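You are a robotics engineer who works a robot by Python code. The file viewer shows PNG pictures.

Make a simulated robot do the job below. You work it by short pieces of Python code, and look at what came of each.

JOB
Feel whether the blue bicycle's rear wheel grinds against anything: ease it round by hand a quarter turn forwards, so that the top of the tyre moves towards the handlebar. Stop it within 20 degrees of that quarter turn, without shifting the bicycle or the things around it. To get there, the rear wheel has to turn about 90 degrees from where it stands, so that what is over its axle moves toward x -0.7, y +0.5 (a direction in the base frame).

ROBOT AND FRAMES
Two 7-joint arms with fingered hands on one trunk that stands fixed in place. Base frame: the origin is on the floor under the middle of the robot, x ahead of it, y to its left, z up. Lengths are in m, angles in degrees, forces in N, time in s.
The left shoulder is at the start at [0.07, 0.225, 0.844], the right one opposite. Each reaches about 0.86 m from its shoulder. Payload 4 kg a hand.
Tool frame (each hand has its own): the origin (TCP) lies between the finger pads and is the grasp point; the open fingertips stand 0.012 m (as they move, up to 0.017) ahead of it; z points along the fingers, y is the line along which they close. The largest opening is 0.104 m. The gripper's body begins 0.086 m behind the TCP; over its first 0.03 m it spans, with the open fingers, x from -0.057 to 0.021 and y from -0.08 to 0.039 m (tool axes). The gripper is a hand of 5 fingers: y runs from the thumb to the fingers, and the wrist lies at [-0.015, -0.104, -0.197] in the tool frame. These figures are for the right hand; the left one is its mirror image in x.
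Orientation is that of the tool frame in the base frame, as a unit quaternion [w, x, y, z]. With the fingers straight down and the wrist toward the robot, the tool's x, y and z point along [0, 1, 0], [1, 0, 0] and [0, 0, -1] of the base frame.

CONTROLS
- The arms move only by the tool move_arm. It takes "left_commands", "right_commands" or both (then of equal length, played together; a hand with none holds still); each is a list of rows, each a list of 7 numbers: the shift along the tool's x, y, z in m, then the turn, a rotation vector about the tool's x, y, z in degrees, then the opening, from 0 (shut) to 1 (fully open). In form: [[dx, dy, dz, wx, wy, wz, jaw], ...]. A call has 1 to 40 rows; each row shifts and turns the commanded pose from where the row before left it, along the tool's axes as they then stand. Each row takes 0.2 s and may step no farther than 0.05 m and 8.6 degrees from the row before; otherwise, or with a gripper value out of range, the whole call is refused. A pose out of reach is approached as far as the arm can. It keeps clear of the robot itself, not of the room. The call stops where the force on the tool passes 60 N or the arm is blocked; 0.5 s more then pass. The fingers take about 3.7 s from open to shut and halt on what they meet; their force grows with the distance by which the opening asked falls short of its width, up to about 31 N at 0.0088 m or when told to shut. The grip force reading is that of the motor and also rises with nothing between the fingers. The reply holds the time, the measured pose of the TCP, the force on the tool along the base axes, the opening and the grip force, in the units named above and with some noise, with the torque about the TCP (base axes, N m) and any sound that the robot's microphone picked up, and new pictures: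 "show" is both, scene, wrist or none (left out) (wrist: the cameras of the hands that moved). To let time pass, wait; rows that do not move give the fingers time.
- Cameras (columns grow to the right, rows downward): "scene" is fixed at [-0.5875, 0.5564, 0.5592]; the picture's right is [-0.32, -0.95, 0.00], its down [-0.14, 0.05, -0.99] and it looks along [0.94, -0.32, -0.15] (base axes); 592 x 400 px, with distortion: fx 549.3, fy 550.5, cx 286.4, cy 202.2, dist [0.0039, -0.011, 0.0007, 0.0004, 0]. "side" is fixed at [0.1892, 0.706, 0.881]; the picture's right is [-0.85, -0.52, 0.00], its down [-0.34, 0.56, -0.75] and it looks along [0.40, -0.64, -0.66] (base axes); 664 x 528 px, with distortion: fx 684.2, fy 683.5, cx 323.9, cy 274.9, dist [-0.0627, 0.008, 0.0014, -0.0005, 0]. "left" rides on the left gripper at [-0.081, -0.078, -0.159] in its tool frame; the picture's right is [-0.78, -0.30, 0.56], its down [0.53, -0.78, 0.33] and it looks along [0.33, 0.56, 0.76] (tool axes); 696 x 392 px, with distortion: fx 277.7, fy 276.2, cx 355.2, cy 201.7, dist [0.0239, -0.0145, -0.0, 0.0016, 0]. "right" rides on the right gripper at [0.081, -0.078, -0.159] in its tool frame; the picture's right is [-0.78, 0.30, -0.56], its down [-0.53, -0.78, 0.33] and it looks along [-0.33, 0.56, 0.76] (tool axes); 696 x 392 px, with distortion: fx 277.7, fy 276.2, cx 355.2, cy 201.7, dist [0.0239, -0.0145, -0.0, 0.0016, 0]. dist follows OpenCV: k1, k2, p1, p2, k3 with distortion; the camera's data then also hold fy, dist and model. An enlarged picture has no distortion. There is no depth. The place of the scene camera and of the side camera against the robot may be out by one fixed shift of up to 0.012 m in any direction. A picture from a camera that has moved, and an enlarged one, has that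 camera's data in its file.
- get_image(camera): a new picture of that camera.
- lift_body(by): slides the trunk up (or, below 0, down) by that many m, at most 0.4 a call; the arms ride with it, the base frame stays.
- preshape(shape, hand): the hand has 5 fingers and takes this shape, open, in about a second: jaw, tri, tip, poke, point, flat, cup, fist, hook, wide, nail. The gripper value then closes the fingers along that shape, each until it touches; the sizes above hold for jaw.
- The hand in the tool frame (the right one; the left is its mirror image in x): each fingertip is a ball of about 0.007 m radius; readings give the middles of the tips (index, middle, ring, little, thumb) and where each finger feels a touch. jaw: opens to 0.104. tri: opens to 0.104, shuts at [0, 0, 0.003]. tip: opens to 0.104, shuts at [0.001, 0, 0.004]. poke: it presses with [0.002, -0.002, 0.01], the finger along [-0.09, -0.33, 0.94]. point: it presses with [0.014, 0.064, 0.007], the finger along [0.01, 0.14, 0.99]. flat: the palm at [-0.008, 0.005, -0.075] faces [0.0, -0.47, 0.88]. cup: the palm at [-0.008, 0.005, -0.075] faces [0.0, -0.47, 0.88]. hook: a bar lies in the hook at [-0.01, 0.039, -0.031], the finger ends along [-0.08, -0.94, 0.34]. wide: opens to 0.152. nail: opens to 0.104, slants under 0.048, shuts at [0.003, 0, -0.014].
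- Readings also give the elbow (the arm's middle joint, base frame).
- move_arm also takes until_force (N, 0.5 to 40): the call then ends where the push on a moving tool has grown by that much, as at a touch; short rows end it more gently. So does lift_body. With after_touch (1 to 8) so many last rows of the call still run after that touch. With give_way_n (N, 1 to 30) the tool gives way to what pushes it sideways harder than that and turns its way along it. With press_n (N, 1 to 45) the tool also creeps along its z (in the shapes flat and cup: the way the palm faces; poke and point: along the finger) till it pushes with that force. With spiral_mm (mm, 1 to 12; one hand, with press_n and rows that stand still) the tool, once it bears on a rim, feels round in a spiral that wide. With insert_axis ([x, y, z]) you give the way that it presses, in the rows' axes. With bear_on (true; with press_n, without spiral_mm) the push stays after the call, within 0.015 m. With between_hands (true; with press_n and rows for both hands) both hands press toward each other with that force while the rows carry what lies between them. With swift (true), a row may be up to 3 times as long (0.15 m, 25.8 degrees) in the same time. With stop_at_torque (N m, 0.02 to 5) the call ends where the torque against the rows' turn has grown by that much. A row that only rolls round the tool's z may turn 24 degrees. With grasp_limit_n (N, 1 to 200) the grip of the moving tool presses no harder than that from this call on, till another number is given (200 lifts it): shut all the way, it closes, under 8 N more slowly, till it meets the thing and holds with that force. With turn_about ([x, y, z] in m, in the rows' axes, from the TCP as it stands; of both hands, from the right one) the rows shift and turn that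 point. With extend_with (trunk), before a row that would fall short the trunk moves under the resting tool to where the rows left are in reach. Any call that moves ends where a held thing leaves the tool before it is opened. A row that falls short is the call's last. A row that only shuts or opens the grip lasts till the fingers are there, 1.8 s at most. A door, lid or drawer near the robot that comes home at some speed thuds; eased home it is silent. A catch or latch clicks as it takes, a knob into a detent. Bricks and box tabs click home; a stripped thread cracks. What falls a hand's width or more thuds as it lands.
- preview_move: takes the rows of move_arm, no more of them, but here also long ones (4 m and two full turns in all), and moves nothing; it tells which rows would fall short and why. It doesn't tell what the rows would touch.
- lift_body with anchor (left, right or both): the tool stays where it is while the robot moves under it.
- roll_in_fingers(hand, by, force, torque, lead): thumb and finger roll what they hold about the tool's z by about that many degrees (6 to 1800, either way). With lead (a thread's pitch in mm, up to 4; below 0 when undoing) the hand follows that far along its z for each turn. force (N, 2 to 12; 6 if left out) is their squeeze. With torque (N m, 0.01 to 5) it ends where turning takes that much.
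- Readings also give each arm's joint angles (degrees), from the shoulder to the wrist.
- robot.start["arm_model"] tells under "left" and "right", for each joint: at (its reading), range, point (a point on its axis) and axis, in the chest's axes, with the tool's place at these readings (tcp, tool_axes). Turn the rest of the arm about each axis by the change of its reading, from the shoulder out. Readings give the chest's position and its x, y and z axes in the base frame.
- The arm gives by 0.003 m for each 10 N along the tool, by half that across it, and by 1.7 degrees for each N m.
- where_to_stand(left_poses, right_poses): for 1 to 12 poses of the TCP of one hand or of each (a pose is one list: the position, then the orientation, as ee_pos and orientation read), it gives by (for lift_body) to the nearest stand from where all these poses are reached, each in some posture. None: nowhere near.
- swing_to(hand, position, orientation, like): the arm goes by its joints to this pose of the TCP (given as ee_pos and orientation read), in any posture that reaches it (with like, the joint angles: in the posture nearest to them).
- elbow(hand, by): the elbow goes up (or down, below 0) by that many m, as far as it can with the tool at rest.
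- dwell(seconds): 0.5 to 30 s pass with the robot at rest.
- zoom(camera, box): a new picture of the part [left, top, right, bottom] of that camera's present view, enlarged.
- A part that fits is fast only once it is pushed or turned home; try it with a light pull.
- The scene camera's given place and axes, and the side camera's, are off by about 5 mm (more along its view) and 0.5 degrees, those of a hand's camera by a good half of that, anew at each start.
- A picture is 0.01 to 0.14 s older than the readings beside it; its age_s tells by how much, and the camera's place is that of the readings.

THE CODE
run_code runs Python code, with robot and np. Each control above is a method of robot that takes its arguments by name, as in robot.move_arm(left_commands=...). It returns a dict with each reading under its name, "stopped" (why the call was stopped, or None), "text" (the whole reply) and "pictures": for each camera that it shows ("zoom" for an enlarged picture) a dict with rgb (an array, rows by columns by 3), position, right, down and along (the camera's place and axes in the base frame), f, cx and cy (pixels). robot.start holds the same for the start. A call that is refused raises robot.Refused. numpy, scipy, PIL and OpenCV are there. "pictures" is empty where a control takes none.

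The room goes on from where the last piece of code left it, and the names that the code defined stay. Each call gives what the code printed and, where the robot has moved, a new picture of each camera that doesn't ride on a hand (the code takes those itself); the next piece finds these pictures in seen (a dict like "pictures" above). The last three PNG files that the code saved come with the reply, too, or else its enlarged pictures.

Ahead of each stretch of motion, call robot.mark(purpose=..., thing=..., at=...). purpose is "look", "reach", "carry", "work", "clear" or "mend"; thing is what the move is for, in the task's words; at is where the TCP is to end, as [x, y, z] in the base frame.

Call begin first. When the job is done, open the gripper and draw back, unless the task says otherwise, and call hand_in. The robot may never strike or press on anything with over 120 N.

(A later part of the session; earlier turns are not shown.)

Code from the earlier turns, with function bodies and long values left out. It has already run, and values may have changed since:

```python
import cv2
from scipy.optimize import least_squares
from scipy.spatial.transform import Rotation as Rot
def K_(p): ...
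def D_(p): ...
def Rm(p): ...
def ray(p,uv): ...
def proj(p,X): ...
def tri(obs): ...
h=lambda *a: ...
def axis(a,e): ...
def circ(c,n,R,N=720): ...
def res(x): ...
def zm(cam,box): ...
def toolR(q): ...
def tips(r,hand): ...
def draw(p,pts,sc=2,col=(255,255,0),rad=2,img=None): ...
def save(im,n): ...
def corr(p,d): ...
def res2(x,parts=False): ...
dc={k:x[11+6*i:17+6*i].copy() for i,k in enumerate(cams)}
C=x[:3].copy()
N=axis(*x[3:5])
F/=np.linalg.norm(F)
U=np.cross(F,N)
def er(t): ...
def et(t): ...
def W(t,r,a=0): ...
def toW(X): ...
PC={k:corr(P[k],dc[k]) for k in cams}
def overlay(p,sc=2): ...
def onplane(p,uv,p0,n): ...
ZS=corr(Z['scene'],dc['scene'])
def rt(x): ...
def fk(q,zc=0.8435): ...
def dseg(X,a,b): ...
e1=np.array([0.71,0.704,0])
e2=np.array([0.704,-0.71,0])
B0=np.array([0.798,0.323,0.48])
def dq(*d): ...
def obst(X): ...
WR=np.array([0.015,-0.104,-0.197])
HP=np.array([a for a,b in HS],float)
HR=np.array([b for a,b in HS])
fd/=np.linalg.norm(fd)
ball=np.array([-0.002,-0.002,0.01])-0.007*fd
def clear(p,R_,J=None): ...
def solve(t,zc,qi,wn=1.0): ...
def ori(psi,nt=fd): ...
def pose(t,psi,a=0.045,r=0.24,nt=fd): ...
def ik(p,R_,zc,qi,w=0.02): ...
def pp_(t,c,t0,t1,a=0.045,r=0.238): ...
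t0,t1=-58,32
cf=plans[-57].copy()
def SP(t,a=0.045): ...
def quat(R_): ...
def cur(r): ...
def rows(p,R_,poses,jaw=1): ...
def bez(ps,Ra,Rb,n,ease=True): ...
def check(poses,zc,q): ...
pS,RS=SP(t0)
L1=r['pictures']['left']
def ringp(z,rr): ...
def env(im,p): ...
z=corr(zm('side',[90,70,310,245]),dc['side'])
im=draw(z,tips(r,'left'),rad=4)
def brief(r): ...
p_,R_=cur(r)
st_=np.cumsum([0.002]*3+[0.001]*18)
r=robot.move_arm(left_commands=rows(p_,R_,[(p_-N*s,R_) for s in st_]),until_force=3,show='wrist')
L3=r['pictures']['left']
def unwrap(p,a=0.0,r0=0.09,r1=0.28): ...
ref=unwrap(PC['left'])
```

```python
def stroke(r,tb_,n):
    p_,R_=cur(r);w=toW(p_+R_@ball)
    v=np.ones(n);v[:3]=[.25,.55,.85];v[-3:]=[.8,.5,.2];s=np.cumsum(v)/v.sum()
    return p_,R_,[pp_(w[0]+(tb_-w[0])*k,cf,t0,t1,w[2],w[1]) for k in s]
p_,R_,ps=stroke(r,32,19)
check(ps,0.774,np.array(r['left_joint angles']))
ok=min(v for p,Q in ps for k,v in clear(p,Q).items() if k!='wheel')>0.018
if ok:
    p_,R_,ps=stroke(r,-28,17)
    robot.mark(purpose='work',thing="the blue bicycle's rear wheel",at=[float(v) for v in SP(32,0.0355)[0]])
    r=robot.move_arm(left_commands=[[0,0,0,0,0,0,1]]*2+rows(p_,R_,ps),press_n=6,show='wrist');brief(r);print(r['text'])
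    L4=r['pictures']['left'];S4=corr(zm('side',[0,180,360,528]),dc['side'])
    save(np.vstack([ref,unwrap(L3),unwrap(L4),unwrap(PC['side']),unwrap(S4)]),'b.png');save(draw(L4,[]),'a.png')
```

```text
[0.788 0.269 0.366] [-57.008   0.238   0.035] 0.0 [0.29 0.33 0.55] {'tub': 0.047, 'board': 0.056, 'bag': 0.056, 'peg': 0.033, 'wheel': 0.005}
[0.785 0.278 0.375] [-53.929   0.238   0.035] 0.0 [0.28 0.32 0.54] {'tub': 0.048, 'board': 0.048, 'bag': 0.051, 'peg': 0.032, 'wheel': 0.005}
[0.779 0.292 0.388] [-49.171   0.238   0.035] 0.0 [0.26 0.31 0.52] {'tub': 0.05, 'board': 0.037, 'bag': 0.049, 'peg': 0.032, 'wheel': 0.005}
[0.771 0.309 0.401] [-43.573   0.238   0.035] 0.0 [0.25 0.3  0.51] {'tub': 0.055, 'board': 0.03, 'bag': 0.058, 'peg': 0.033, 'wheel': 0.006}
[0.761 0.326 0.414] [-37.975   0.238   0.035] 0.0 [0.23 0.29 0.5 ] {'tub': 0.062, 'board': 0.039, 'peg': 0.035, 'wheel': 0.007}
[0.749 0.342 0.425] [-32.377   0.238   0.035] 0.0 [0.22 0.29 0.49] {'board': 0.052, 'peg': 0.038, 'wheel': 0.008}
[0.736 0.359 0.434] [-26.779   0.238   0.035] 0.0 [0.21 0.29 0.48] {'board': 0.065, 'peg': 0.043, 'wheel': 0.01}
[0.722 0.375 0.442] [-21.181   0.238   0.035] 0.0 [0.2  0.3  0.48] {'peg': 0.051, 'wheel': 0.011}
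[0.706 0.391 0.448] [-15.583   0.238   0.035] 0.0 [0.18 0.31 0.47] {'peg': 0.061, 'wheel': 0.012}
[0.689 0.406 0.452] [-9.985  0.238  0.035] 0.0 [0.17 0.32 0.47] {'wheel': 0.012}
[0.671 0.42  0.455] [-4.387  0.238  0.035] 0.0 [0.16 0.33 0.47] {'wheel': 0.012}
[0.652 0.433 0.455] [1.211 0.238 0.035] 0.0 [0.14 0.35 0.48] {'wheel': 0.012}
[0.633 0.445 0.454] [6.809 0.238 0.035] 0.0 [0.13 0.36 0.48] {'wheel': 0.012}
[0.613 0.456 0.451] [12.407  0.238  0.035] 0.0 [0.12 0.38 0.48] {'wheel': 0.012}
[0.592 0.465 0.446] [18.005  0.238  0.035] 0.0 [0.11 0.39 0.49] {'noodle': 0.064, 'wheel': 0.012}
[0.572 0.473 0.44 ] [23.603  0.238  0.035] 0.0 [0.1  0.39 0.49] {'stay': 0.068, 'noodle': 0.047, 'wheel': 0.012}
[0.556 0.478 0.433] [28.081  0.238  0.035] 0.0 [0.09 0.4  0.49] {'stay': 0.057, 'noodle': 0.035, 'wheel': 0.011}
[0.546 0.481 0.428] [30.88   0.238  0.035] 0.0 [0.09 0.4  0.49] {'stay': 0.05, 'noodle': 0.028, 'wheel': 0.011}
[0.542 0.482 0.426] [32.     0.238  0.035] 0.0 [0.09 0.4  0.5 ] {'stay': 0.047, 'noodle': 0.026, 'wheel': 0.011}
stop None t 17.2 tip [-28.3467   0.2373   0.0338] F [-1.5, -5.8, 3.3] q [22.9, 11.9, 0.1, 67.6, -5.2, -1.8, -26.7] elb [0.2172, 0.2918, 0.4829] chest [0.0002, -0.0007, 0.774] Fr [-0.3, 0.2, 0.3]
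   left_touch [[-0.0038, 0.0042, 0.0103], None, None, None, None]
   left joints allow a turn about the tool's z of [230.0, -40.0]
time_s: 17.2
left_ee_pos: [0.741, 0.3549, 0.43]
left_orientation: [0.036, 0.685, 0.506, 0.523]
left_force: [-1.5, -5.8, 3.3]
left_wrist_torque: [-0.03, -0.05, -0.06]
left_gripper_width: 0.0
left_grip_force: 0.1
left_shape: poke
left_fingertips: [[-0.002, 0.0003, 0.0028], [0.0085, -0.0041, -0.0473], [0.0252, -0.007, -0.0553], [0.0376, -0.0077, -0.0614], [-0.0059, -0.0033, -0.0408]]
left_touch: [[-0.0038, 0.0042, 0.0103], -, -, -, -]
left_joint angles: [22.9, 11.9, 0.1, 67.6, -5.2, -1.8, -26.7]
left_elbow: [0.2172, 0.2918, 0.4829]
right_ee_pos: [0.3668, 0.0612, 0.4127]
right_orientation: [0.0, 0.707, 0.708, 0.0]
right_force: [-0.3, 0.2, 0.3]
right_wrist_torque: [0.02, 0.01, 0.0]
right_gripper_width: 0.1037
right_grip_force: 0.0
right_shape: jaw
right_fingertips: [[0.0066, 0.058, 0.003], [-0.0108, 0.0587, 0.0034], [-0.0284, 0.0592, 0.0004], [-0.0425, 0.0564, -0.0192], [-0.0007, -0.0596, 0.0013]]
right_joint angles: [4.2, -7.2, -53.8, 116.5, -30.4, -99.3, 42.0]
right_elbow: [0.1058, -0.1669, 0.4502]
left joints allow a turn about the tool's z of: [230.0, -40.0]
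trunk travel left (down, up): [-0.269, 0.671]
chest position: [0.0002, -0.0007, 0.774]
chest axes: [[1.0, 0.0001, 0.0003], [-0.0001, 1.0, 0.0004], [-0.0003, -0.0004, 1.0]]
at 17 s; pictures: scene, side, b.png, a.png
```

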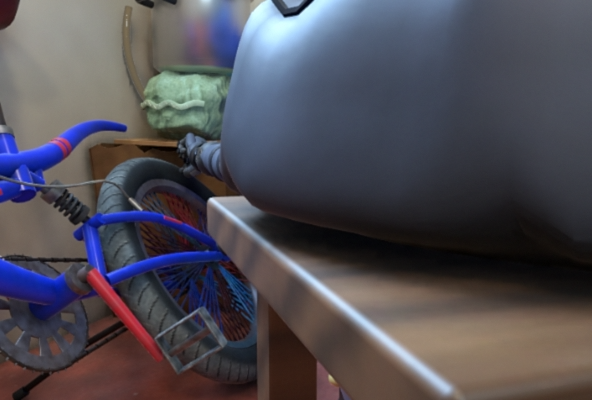

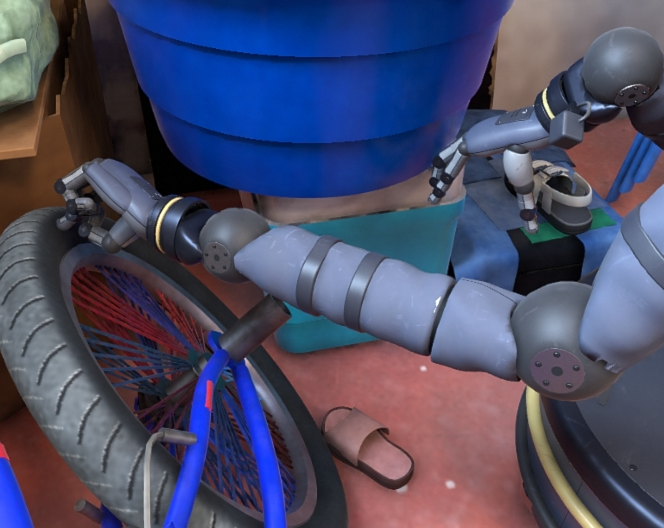

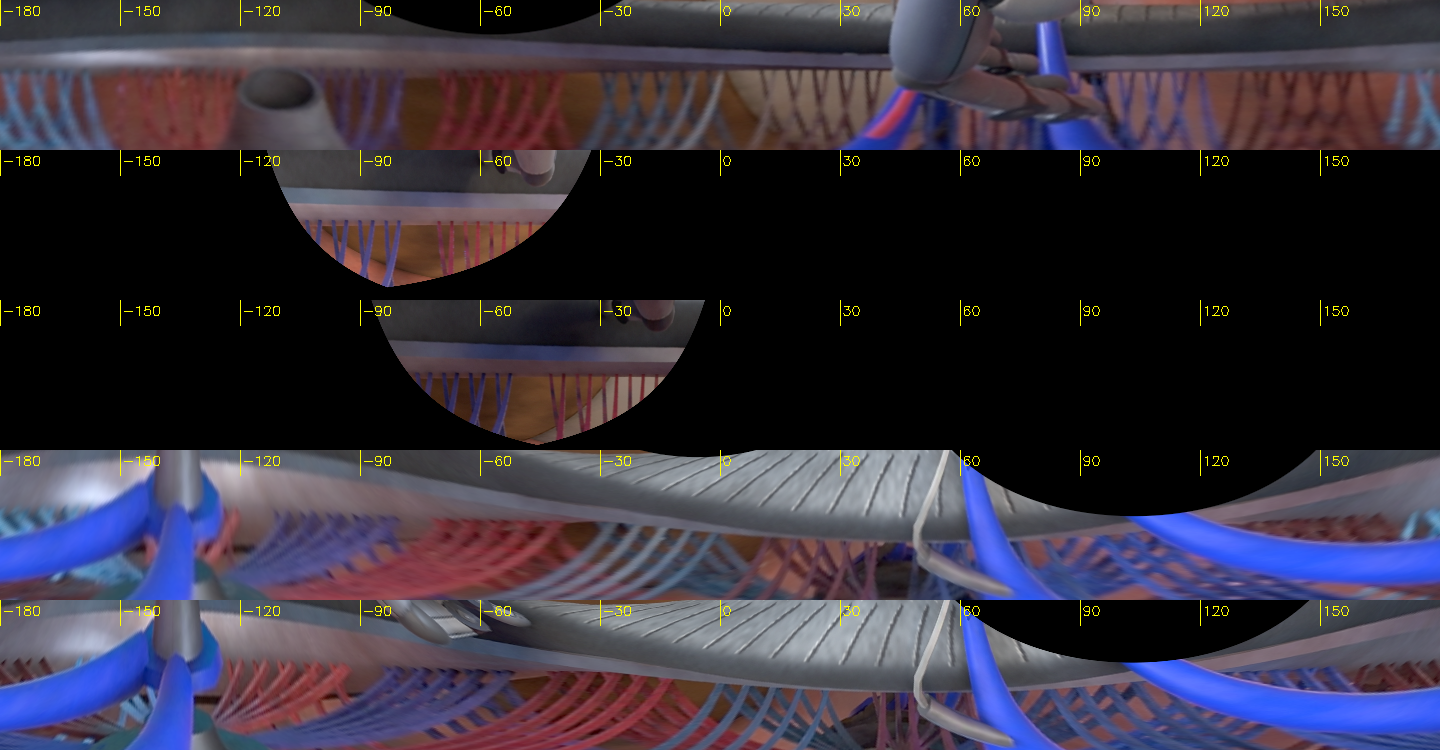

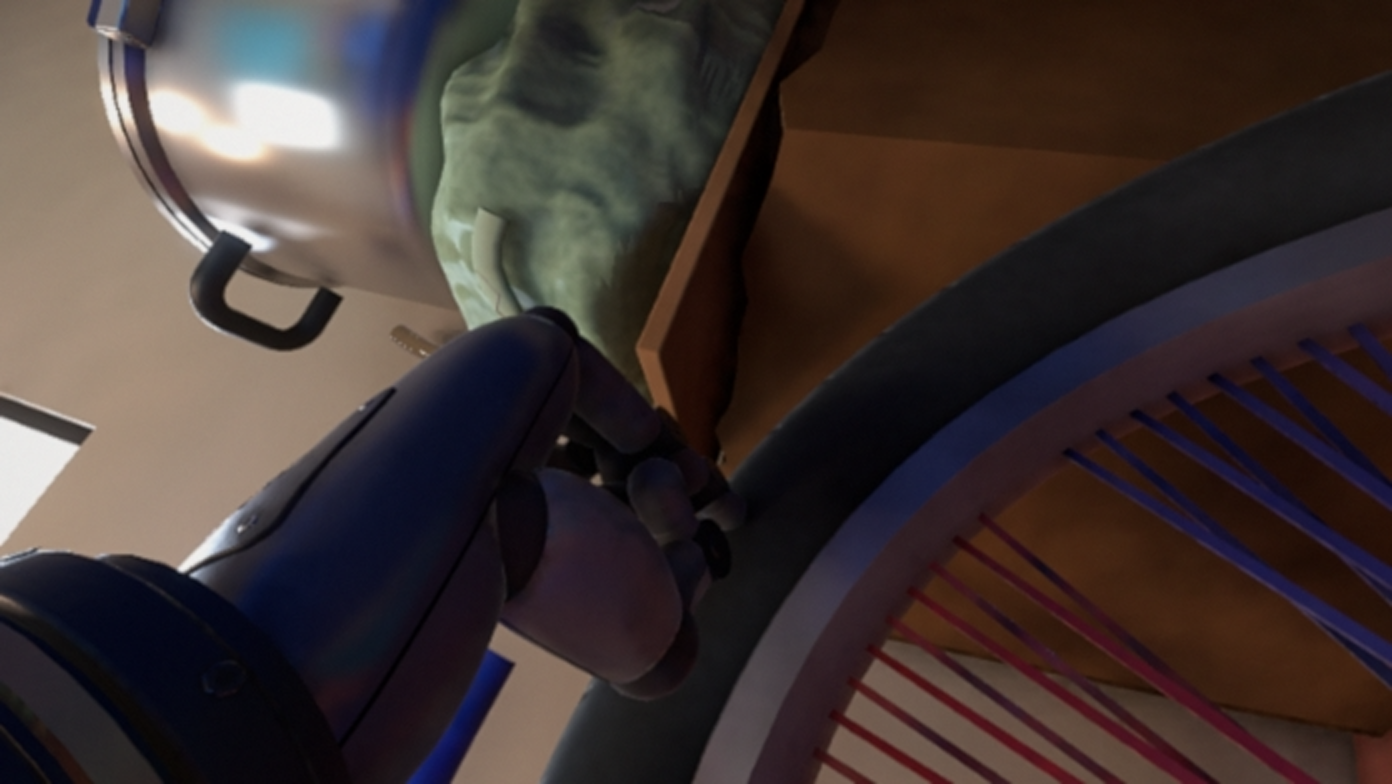

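```python
print('drag',np.array(r['left_force'])@et(-28))
p_,R_,ps=stroke(r,33.5,33)
robot.mark(purpose='work',thing="the blue bicycle's rear wheel",at=[float(v) for v in ps[-1][0]])
r=robot.move_arm(left_commands=rows(p_,R_,ps),press_n=6,show='wrist');brief(r);print(r['text'])
print('drag',np.array(r['left_force'])@et(33),'normal',np.array(r['left_force'])@N)
L5=r['pictures']['left'];S5=corr(zm('side',[0,180,360,528]),dc['side']);SC5=corr(zm('scene',[0,100,300,400]),dc['scene'])
save(np.vstack([ref,unwrap(L3),unwrap(L5),unwrap(PC['side']),unwrap(S5),unwrap(ZS),unwrap(SC5)]),'b.png');save(draw(L5,[]),'a.png')
```

```text
drag -1.9786273821676226
stop None t 24.3 tip [34.1218  0.2391  0.0388] F [-0.3, -0.8, -0.4] q [0.2, 32.6, 0.5, 106.2, -4.8, -57.2, -33.2] elb [0.0912, 0.405, 0.4972] chest [0.0004, -0.0003, 0.7739] Fr [-0.4, -0.4, 0.1]
   left joints allow a turn about the tool's z of [220.0, -50.0]
time_s: 24.3
left_ee_pos: [0.5354, 0.483, 0.425]
left_orientation: [-0.325, 0.747, 0.445, 0.371]
left_force: [-0.3, -0.8, -0.4]
left_wrist_torque: [0.0, 0.01, 0.04]
left_gripper_width: 0.0
left_grip_force: 0.0
left_shape: poke
left_fingertips: [[-0.0034, -0.002, 0.002], [0.0085, -0.0041, -0.0473], [0.0252, -0.007, -0.0553], [0.0376, -0.0077, -0.0614], [-0.0059, -0.0033, -0.0408]]
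left_joint angles: [0.2, 32.6, 0.5, 106.2, -4.8, -57.2, -33.2]
left_elbow: [0.0912, 0.405, 0.4972]
right_ee_pos: [0.3668, 0.0615, 0.4125]
right_orientation: [0.0, 0.707, 0.708, 0.0]
right_force: [-0.4, -0.4, 0.1]
right_wrist_torque: [0.01, -0.02, -0.02]
right_gripper_width: 0.1037
right_grip_force: 0.0
right_shape: jaw
right_fingertips: [[0.0066, 0.058, 0.003], [-0.0108, 0.0587, 0.0034], [-0.0284, 0.0592, 0.0004], [-0.0425, 0.0564, -0.0192], [-0.0007, -0.0596, 0.0013]]
right_joint angles: [4.2, -7.2, -53.8, 116.5, -30.4, -99.3, 41.9]
right_elbow: [0.1058, -0.1669, 0.4502]
left joints allow a turn about the tool's z of: [220.0, -50.0]
trunk travel left (down, up): [-0.269, 0.671]
chest position: [0.0004, -0.0003, 0.7739]
chest axes: [[1.0, 0.0002, -0.0001], [-0.0002, 1.0, -0.0001], [0.0001, 0.0001, 1.0]]
drag 0.26909502005109304 normal 0.4607000146311623
at 24 s; pictures: scene, side, b.png, a.png
```

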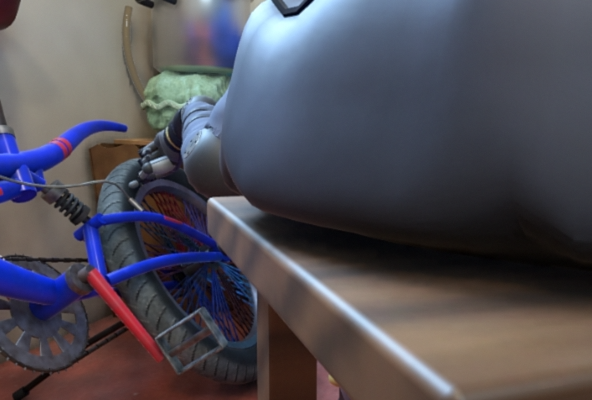

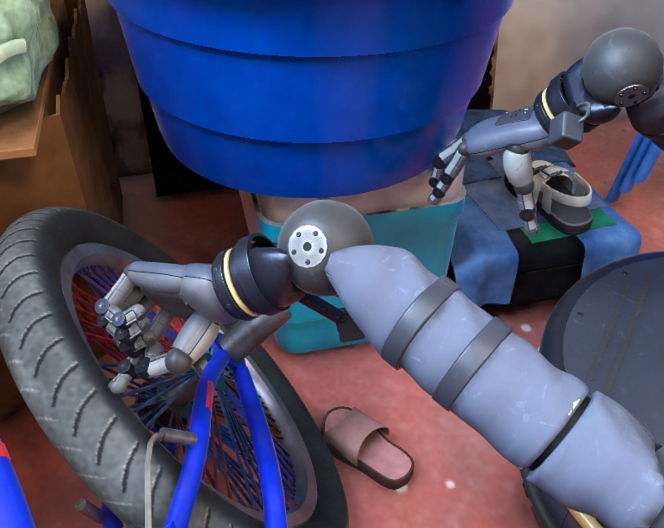

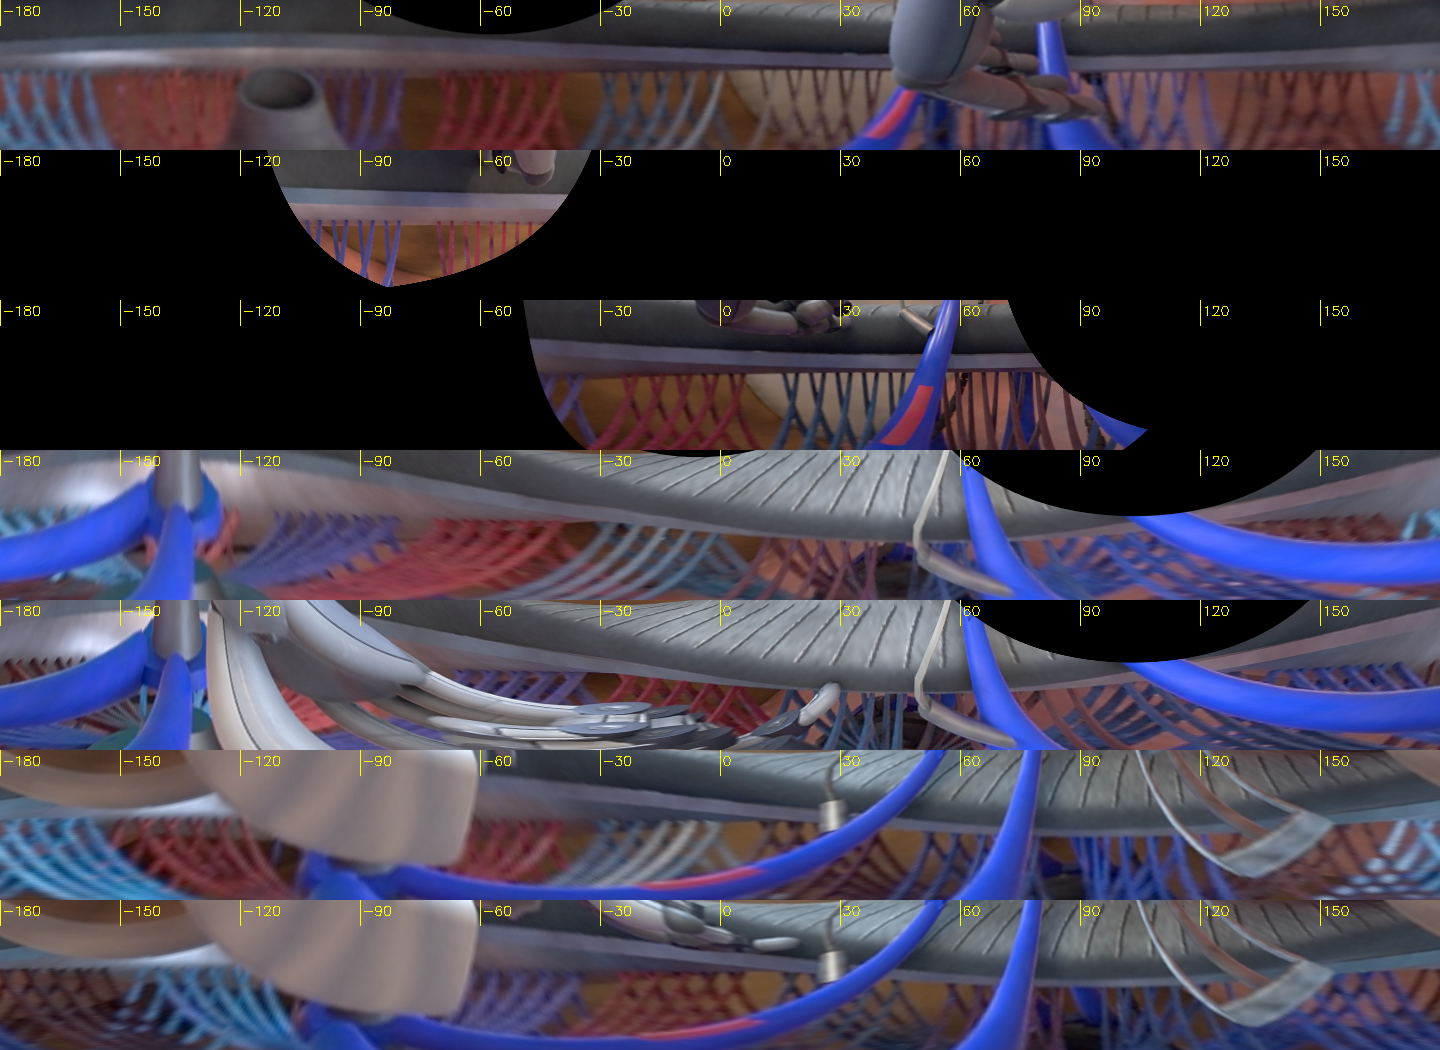

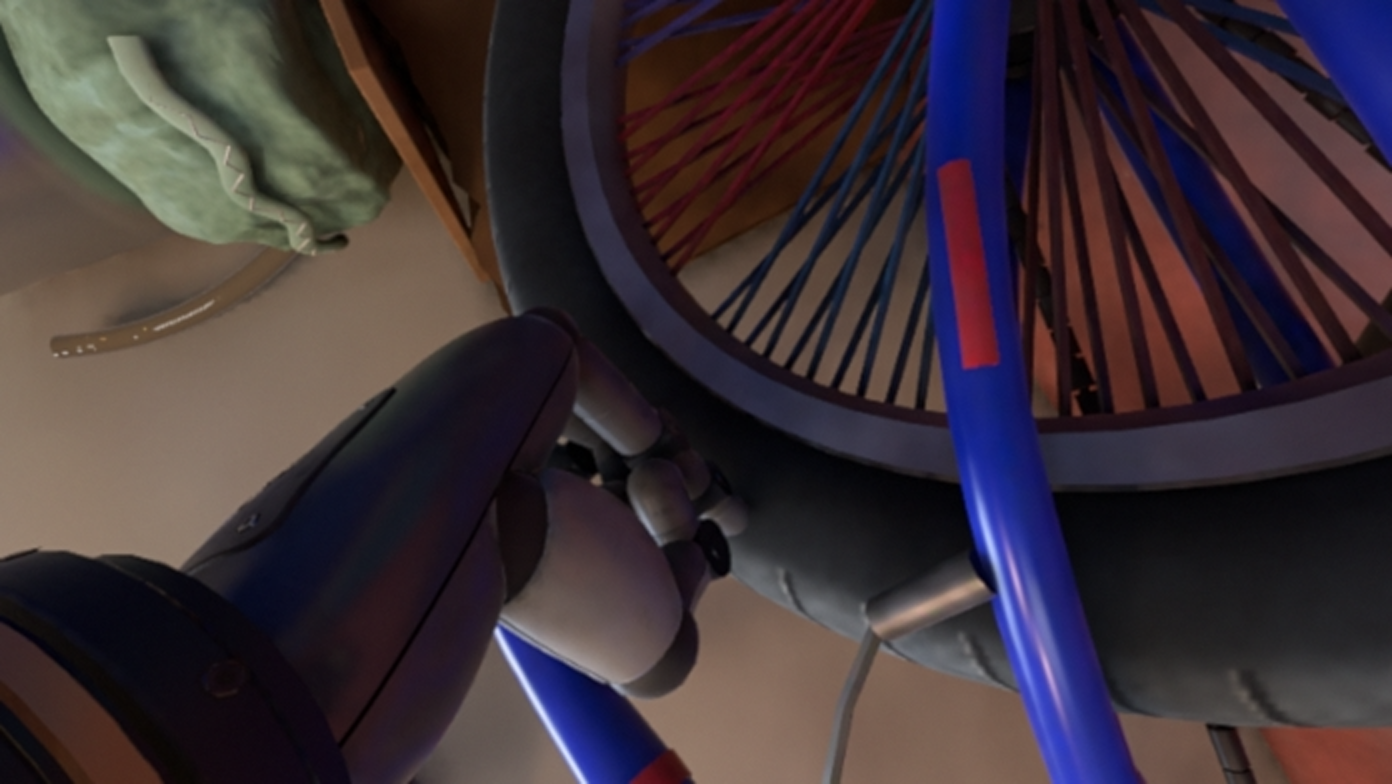

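```python
p_,R_=cur(r);print('off plan (tool)',(p_-ps[-1][0])@R_,np.degrees(Rot.from_matrix(ps[-1][1].T@R_).as_rotvec()))
print('finger dir in wheel axes',[(round(toW(p+Q@ball)[0]),np.round([Q@fd@er(toW(p+Q@ball)[0]),Q@fd@et(toW(p+Q@ball)[0]),Q@fd@N],2).tolist()) for p,Q in ps[::4]])
g=robot.get_image(camera='left');print(g['text']);L6=g['pictures']['left']
save(np.vstack([ref,unwrap(L5),unwrap(L6)]),'b.png')
z=corr(zm('side',[50,290,230,470]),dc['side']);save(draw(z,tips(r,'left')),'a.png')
z=corr(zm('scene',[90,130,210,230]),dc['scene']);save(draw(z,tips(r,'left')),'c.png')
```

```text
off plan (tool) [ 0.0011 -0.0022 -0.0032] [ 0.4243 -0.3209 -0.0754]
finger dir in wheel axes [(-28, [0.01, -0.01, -1.0]), (-21, [-0.01, 0.01, -1.0]), (-13, [-0.03, 0.06, -1.0]), (-5, [-0.03, 0.12, -0.99]), (4, [-0.02, 0.19, -0.98]), (12, [0.04, 0.27, -0.96]), (20, [0.14, 0.34, -0.93]), (28, [0.3, 0.38, -0.88]), (33, [0.41, 0.36, -0.83])]
taken
at 24 s; pictures: b.png, a.png, c.png
```

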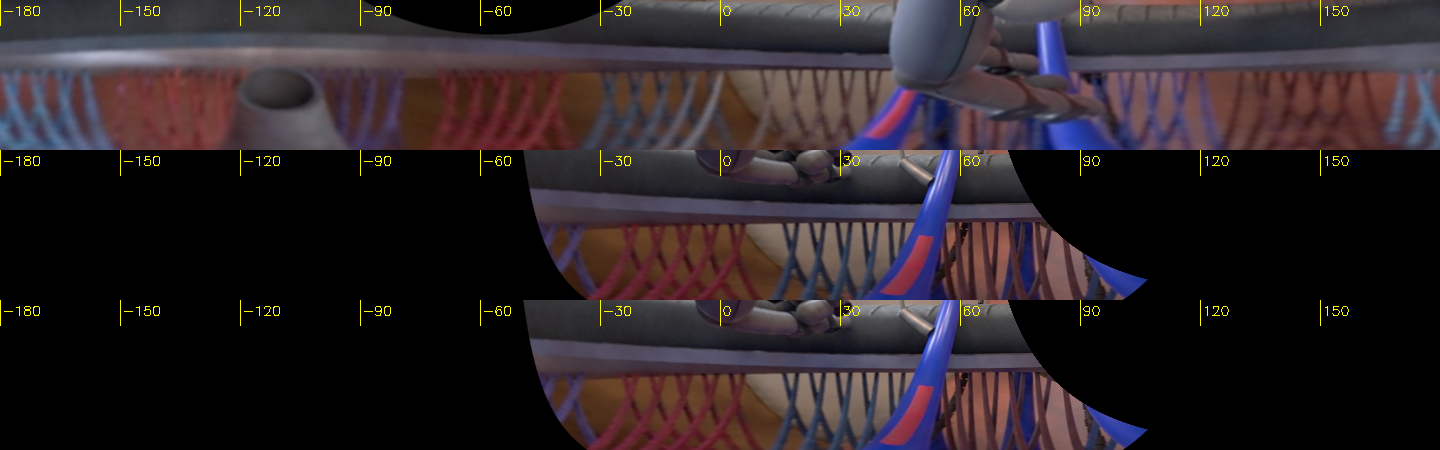

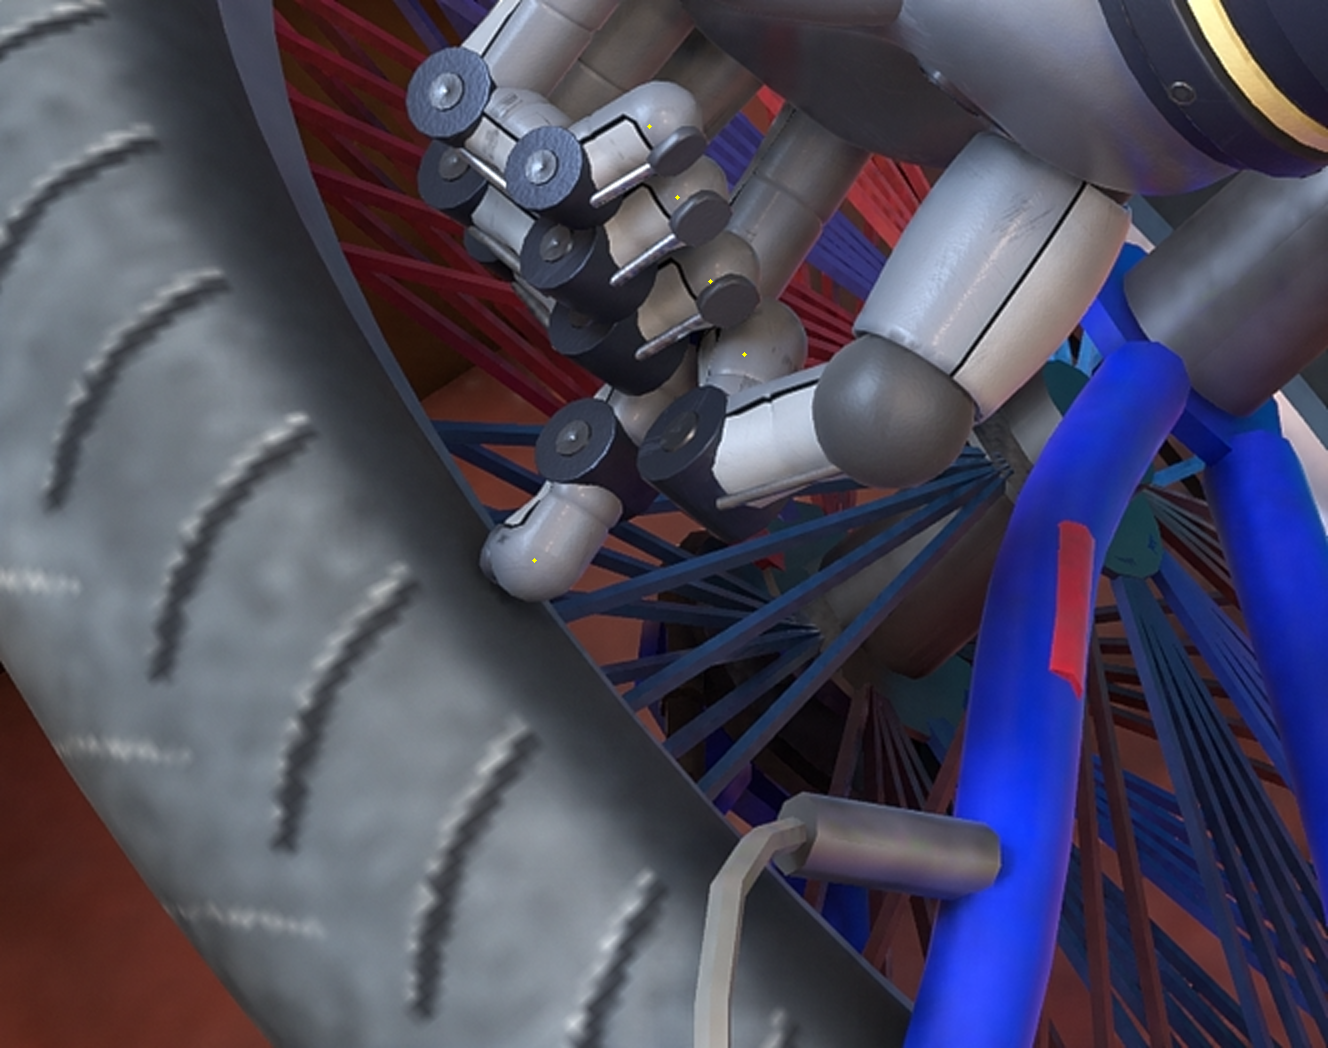

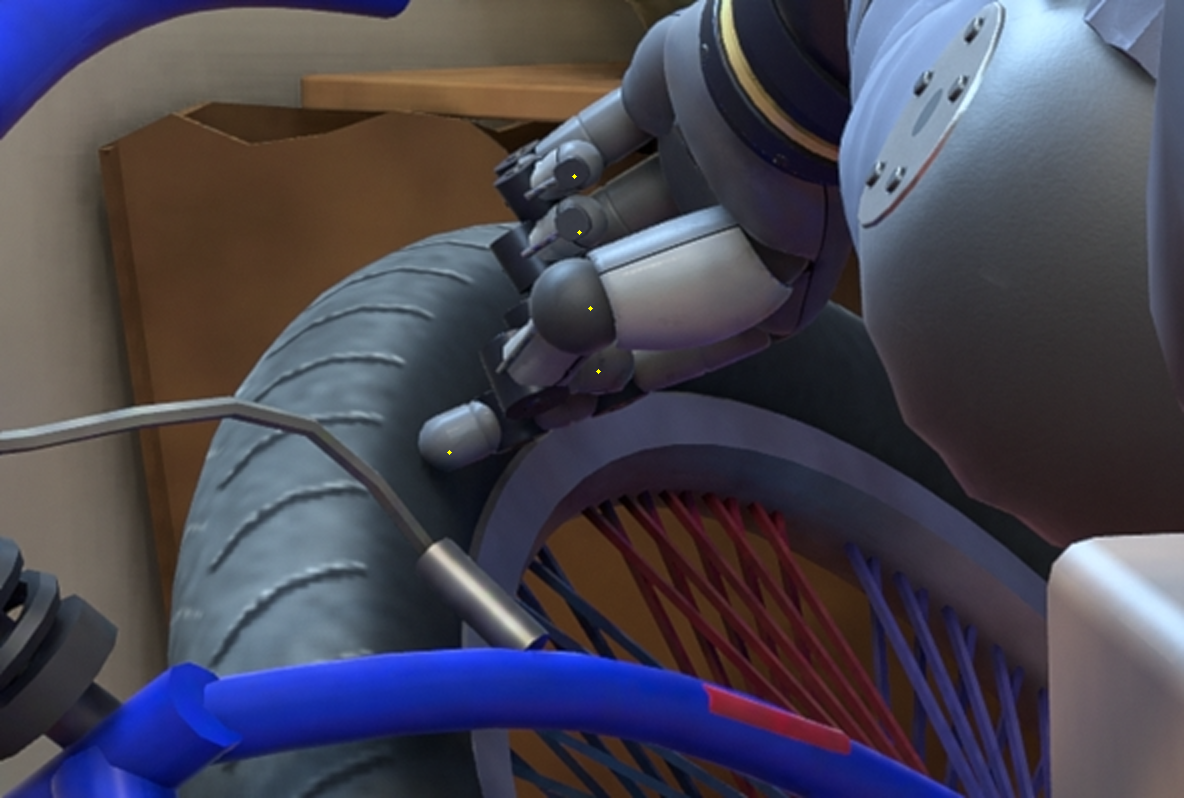

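```python
zs=corr(zm('side',[50,290,230,470]),dc['side']);zc_=corr(zm('scene',[90,130,210,230]),dc['scene'])
p_,R_=cur(r)
for nme,ob in {'mcp':[(zs,h(893,412)),(zc_,h(580,303)),(L6,h(652,650))],'ip':[(zs,h(680,435)),(zc_,h(510,345))],'ip2':[(zc_,h(530,410)),(L6,h(712,548))],'tip':[(zs,h(537,558)),(zc_,h(448,442)),(L6,h(727,510))],'dip':[(zs,h(573,437)),(zc_,h(500,395))]}.items():
    X,e=tri(ob);print(nme,((X-p_)@R_).round(4),e,'mm/px',(X-zs['position'])@zs['along']/zs['f']*500)
z=zm('side',[100,360,150,400]);save(draw(z,[]),'a.png')
z=zm('left',[320,220,400,290]);im=draw(z,[]);save((255*(im/255.)**0.5).astype(np.uint8),'b.png')
z=zm('side',[180,180,400,380]);save(draw(z,[]),'c.png')
```

```text
mcp [ 0.0005 -0.0477 -0.0545] [array([4.2, 3.3]), array([-2.8,  2.8]), array([-5.9, -1.4])] mm/px 0.1411545617637297
ip [ 0.0071 -0.0214 -0.0298] [array([-0.,  0.]), array([-0.1, -0.1])] mm/px 0.14420439650233388
ip2 [-0.0095 -0.0248 -0.027 ] [array([-0.2, -0.7]), array([ 0.5, -0.3])] mm/px 0.14648994836236418
tip [-0.0024 -0.0039  0.001 ] [array([0.3, 0.3]), array([-0. ,  2.1]), array([-1.6,  0.5])] mm/px 0.14841264351032002
dip [ 0.0031  0.0023 -0.0153] [array([-0.4,  0.7]), array([ 0.3, -0.3])] mm/px 0.14889689355588004
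at 24 s; pictures: a.png, b.png, c.png
```

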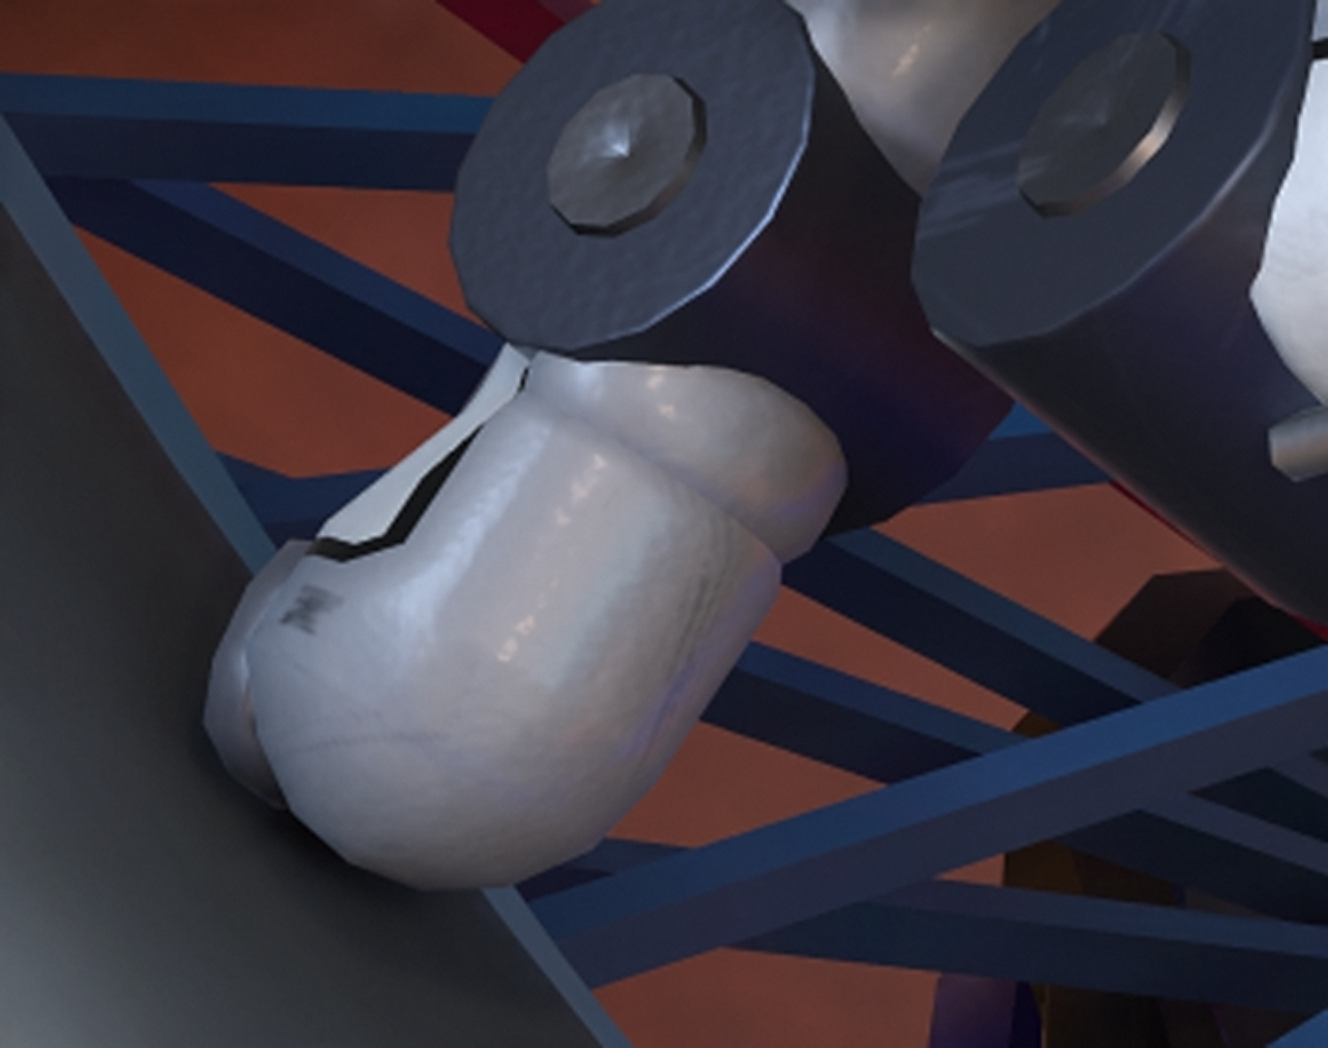

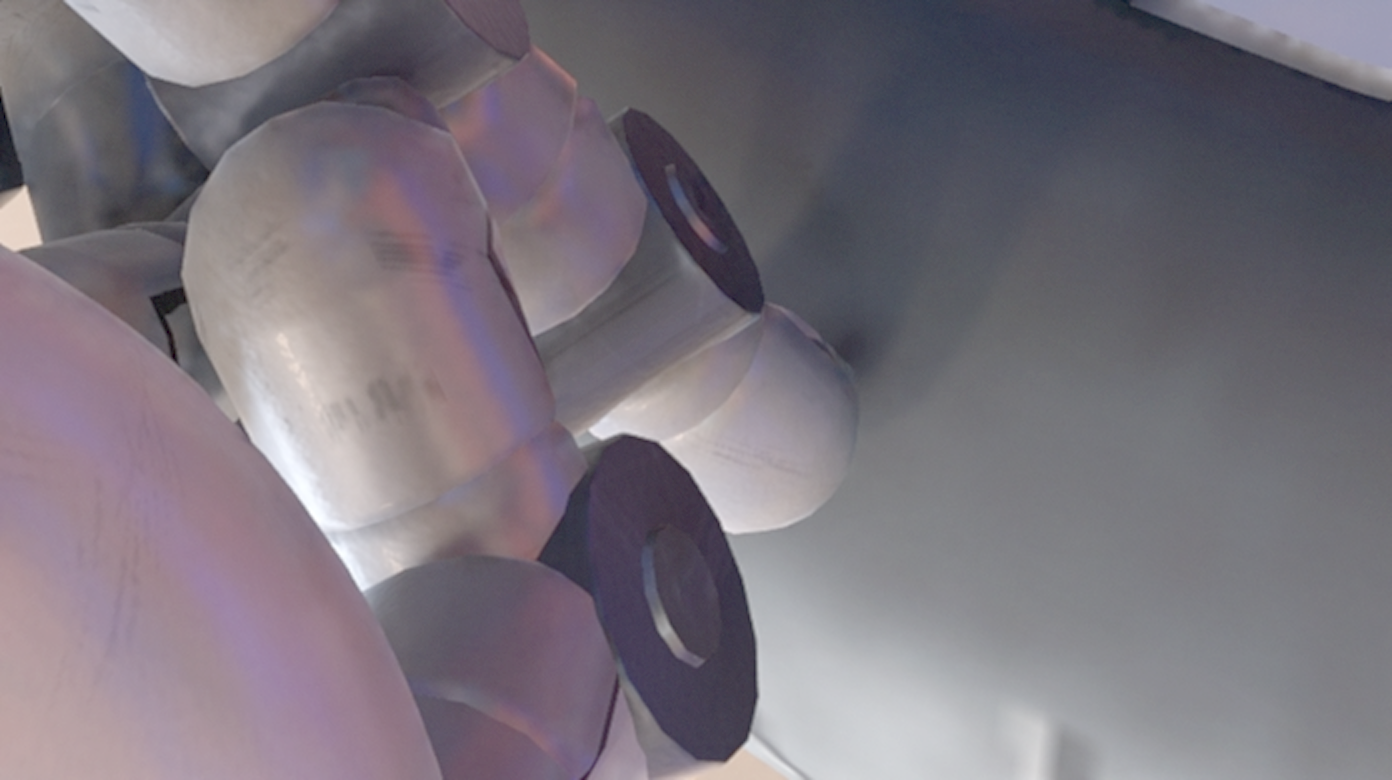

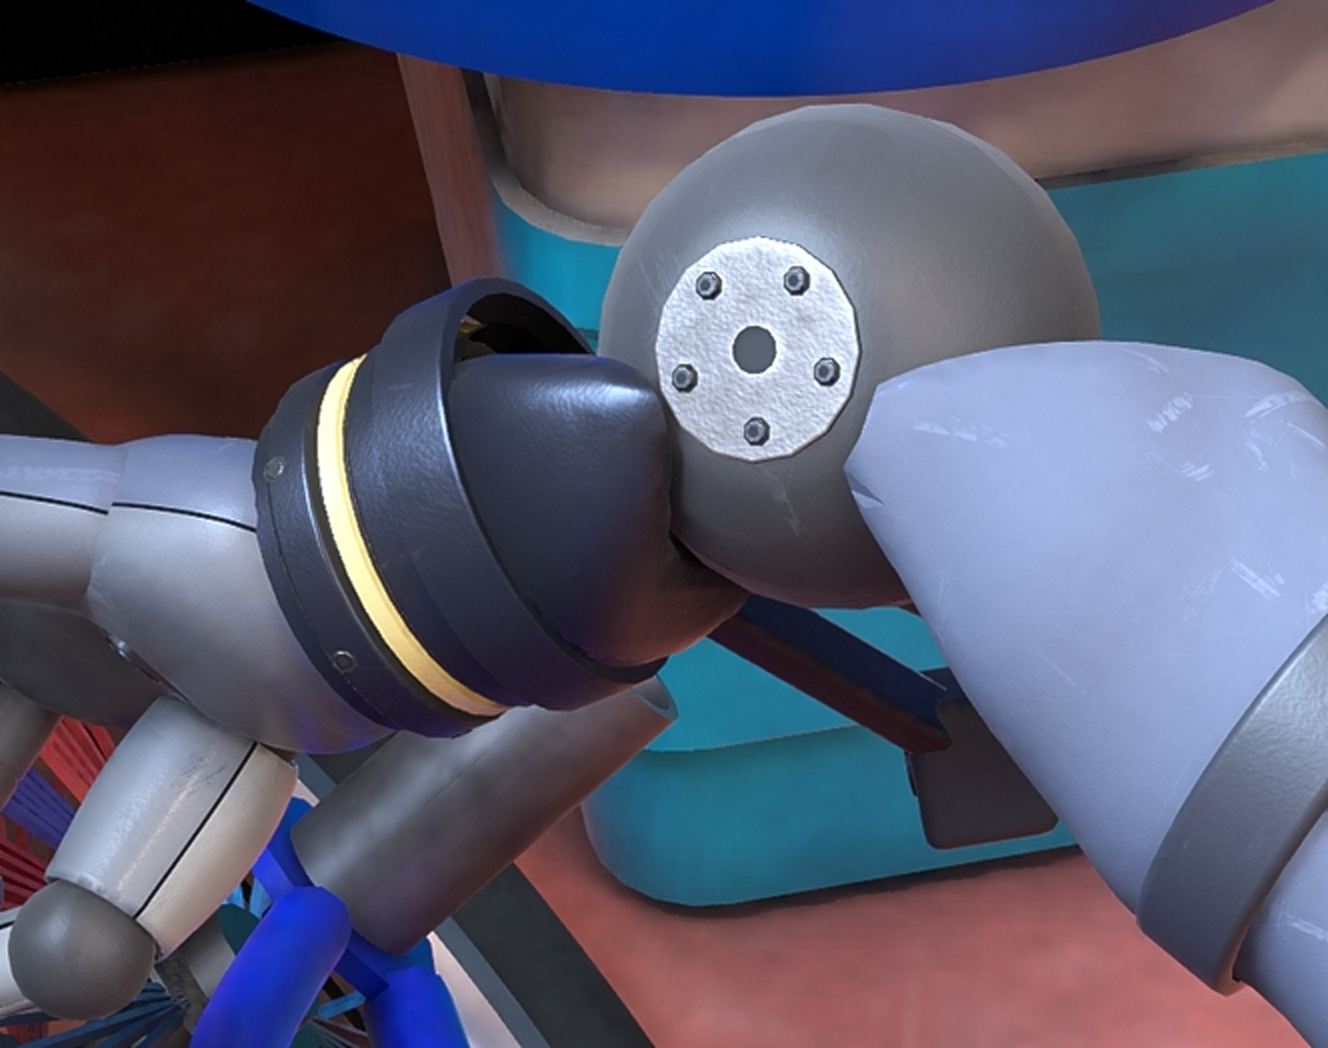

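```python
HS=[([x_,y_,z_],0.011) for x_ in(0.01,0.028,0.045) for y_,z_ in((0.029,-0.07),(0.022,-0.04),(0.0,-0.035))]+[([-0.012,0.029,-0.07],0.012),([-0.001,-0.023,-0.028],0.011),([0,-0.046,-0.054],0.012),([0,-0.04,-0.085],0.015),([0.015,-0.01,-0.09],0.036),([0.015,-0.045,-0.12],0.036),([0.015,-0.07,-0.153],0.038),(WR,0.038),([-0.083,-0.082,-0.166],0.028),([-0.04,-0.075,-0.158],0.015)]
HP=np.array([a for a,b in HS],float);HR=np.array([b for a,b in HS])
pl2={}
for ta_ in(-36,-30,-24):
    tb_=ta_+46;T_=np.linspace(ta_,tb_,8)
    def f(c):
        o=[]
        for t in T_:
            p,Q=pp_(t,c,ta_,tb_,0.039,0.249);cl=clear(p,Q);cl.pop('wheel')
            o+=[max(0,0.045-v)*300 for k,v in cl.items()]
        c=c.reshape(4,3)
        return np.r_[o,(c[:,1]-12)/1.5,c[:,2]/4,(c[:,0]-np.linspace(ta_,tb_,4)-115)/20,np.diff(c,2,axis=0).ravel()/5]
    s=least_squares(f,np.array([[95,12,0],[100,12,0],[105,12,0],[110,12,0.]]).ravel()+0.1,x_scale=10);pl2[ta_]=s.x
    print(ta_,s.cost,s.x.reshape(4,3).round().tolist())
    pz=[pp_(t,s.x,ta_,tb_,0.039,0.249) for t in T_];print('n_tool',(-N@pz[0][1]).round(2),(-N@pz[-1][1]).round(2))
    check(pz,0.774,np.array([22.9, 11.9, 0.1, 67.6, -5.2, -1.8, -26.7]))
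print('pedal',tri([(ZS,h(485,685)),(PC['left'],h(745,775))]),'bb',tri([(ZS,h(305,455)),(PC['left'],h(507,775))]))
```

```text
-36 2.0125082914143064 [[97.0, 12.0, 2.0], [101.0, 12.0, 1.0], [106.0, 12.0, 1.0], [110.0, 11.0, 1.0]]
n_tool [ 0.12 -0.52  0.84] [ 0.11 -0.51  0.85]
[0.764 0.33  0.428] [-36.      0.249   0.039] 0.0 [0.24 0.36 0.53] {'board': 0.041, 'peg': 0.044, 'stay': 0.069, 'wheel': 0.005}
[0.749 0.35  0.44 ] [-29.429   0.249   0.039] 0.0 [0.22 0.38 0.52] {'board': 0.06, 'peg': 0.054, 'stay': 0.068, 'wheel': 0.004}
[0.731 0.371 0.451] [-22.857   0.249   0.039] 0.0 [0.2  0.39 0.52] {'peg': 0.066, 'stay': 0.062, 'wheel': 0.004}
[0.712 0.39  0.458] [-16.286   0.249   0.039] 0.0 [0.18 0.4  0.52] {'stay': 0.055, 'noodle': 0.067, 'wheel': 0.004}
[0.691 0.409 0.464] [-9.714  0.249  0.039] 0.0 [0.16 0.41 0.51] {'stay': 0.048, 'noodle': 0.057, 'wheel': 0.004}
[0.668 0.426 0.466] [-3.143  0.249  0.039] 0.0 [0.14 0.41 0.51] {'stay': 0.045, 'noodle': 0.051, 'wheel': 0.004}
[0.645 0.442 0.466] [3.429 0.249 0.039] 0.0 [0.11 0.41 0.5 ] {'stay': 0.044, 'noodle': 0.049, 'wheel': 0.004}
[0.62  0.456 0.463] [10.     0.249  0.039] 0.0 [0.09 0.41 0.5 ] {'horn': 0.069, 'stay': 0.045, 'noodle': 0.045, 'wheel': 0.004}
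-30 2.1241758351804685 [[93.0, 12.0, 0.0], [97.0, 12.0, -0.0], [100.0, 12.0, -0.0], [102.0, 11.0, -1.0]]
n_tool [ 0.09 -0.52  0.85] [ 0.07 -0.5   0.86]
[0.75  0.349 0.44 ] [-30.      0.249   0.039] 0.0 [0.23 0.41 0.55] {'board': 0.055, 'peg': 0.067, 'stay': 0.069, 'wheel': 0.004}
[0.733 0.369 0.45 ] [-23.429   0.249   0.039] 0.0 [0.21 0.42 0.55] {'stay': 0.062, 'wheel': 0.004}
[0.714 0.388 0.458] [-16.857   0.249   0.039] 0.0 [0.19 0.43 0.55] {'stay': 0.055, 'wheel': 0.004}
[0.693 0.407 0.464] [-10.286   0.249   0.039] 0.0 [0.17 0.44 0.55] {'stay': 0.051, 'noodle': 0.063, 'wheel': 0.004}
[0.671 0.424 0.466] [-3.714  0.249  0.039] 0.0 [0.14 0.45 0.54] {'stay': 0.048, 'noodle': 0.058, 'wheel': 0.004}
[0.647 0.44  0.467] [2.857 0.249 0.039] 0.0 [0.12 0.45 0.54] {'horn': 0.07, 'stay': 0.046, 'noodle': 0.058, 'wheel': 0.004}
[0.622 0.455 0.464] [9.429 0.249 0.039] 0.0 [0.09 0.46 0.54] {'horn': 0.068, 'stay': 0.045, 'noodle': 0.052, 'wheel': 0.005}
[0.597 0.467 0.459] [16.     0.249  0.039] 0.0 [0.07 0.46 0.54] {'horn': 0.066, 'stay': 0.049, 'noodle': 0.042, 'wheel': 0.006}
-24 21.427051752320757 [[83.0, 12.0, 1.0], [100.0, 12.0, 0.0], [117.0, 11.0, -1.0], [135.0, 5.0, -4.0]]
n_tool [ 0.1  -0.52  0.85] [ 0.03 -0.41  0.91]
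[0.735 0.367 0.45 ] [-24.      0.249   0.039] 0.0 [0.24 0.46 0.62] {'board': 0.069, 'wheel': 0.003}
[0.716 0.387 0.458] [-17.429   0.249   0.039] 0.0 [0.2  0.46 0.58] {'stay': 0.06, 'wheel': 0.004}
[0.695 0.405 0.463] [-10.857   0.249   0.039] 0.0 [0.17 0.44 0.54] {'stay': 0.052, 'noodle': 0.065, 'wheel': 0.004}
[0.672 0.423 0.466] [-4.286  0.249  0.039] 0.0 [0.14 0.41 0.51] {'stay': 0.046, 'noodle': 0.056, 'wheel': 0.004}
[0.649 0.439 0.466] [2.286 0.249 0.039] 0.0 [0.12 0.38 0.49] {'stay': 0.044, 'noodle': 0.051, 'wheel': 0.005}
[0.624 0.453 0.464] [8.857 0.249 0.039] 0.0 [0.1  0.35 0.47] {'stay': 0.045, 'noodle': 0.051, 'wheel': 0.006}
[0.599 0.466 0.458] [15.429  0.249  0.039] 0.0 [0.09 0.31 0.46] {'stay': 0.041, 'noodle': 0.045, 'wheel': 0.007}
[0.573 0.476 0.451] [22.     0.249  0.039] 0.0 [0.08 0.27 0.45] {'stay': 0.035, 'noodle': 0.036, 'wheel': 0.008}
pedal (array([0.2018, 0.4852, 0.2103]), [array([-7.1, -4. ]), array([7.2, 0.1])]) bb (array([0.2423, 0.565 , 0.3344]), [array([-0., -0.]), array([ 0., -0.])])
at 24 s; pictures: none, as the robot has not moved
```

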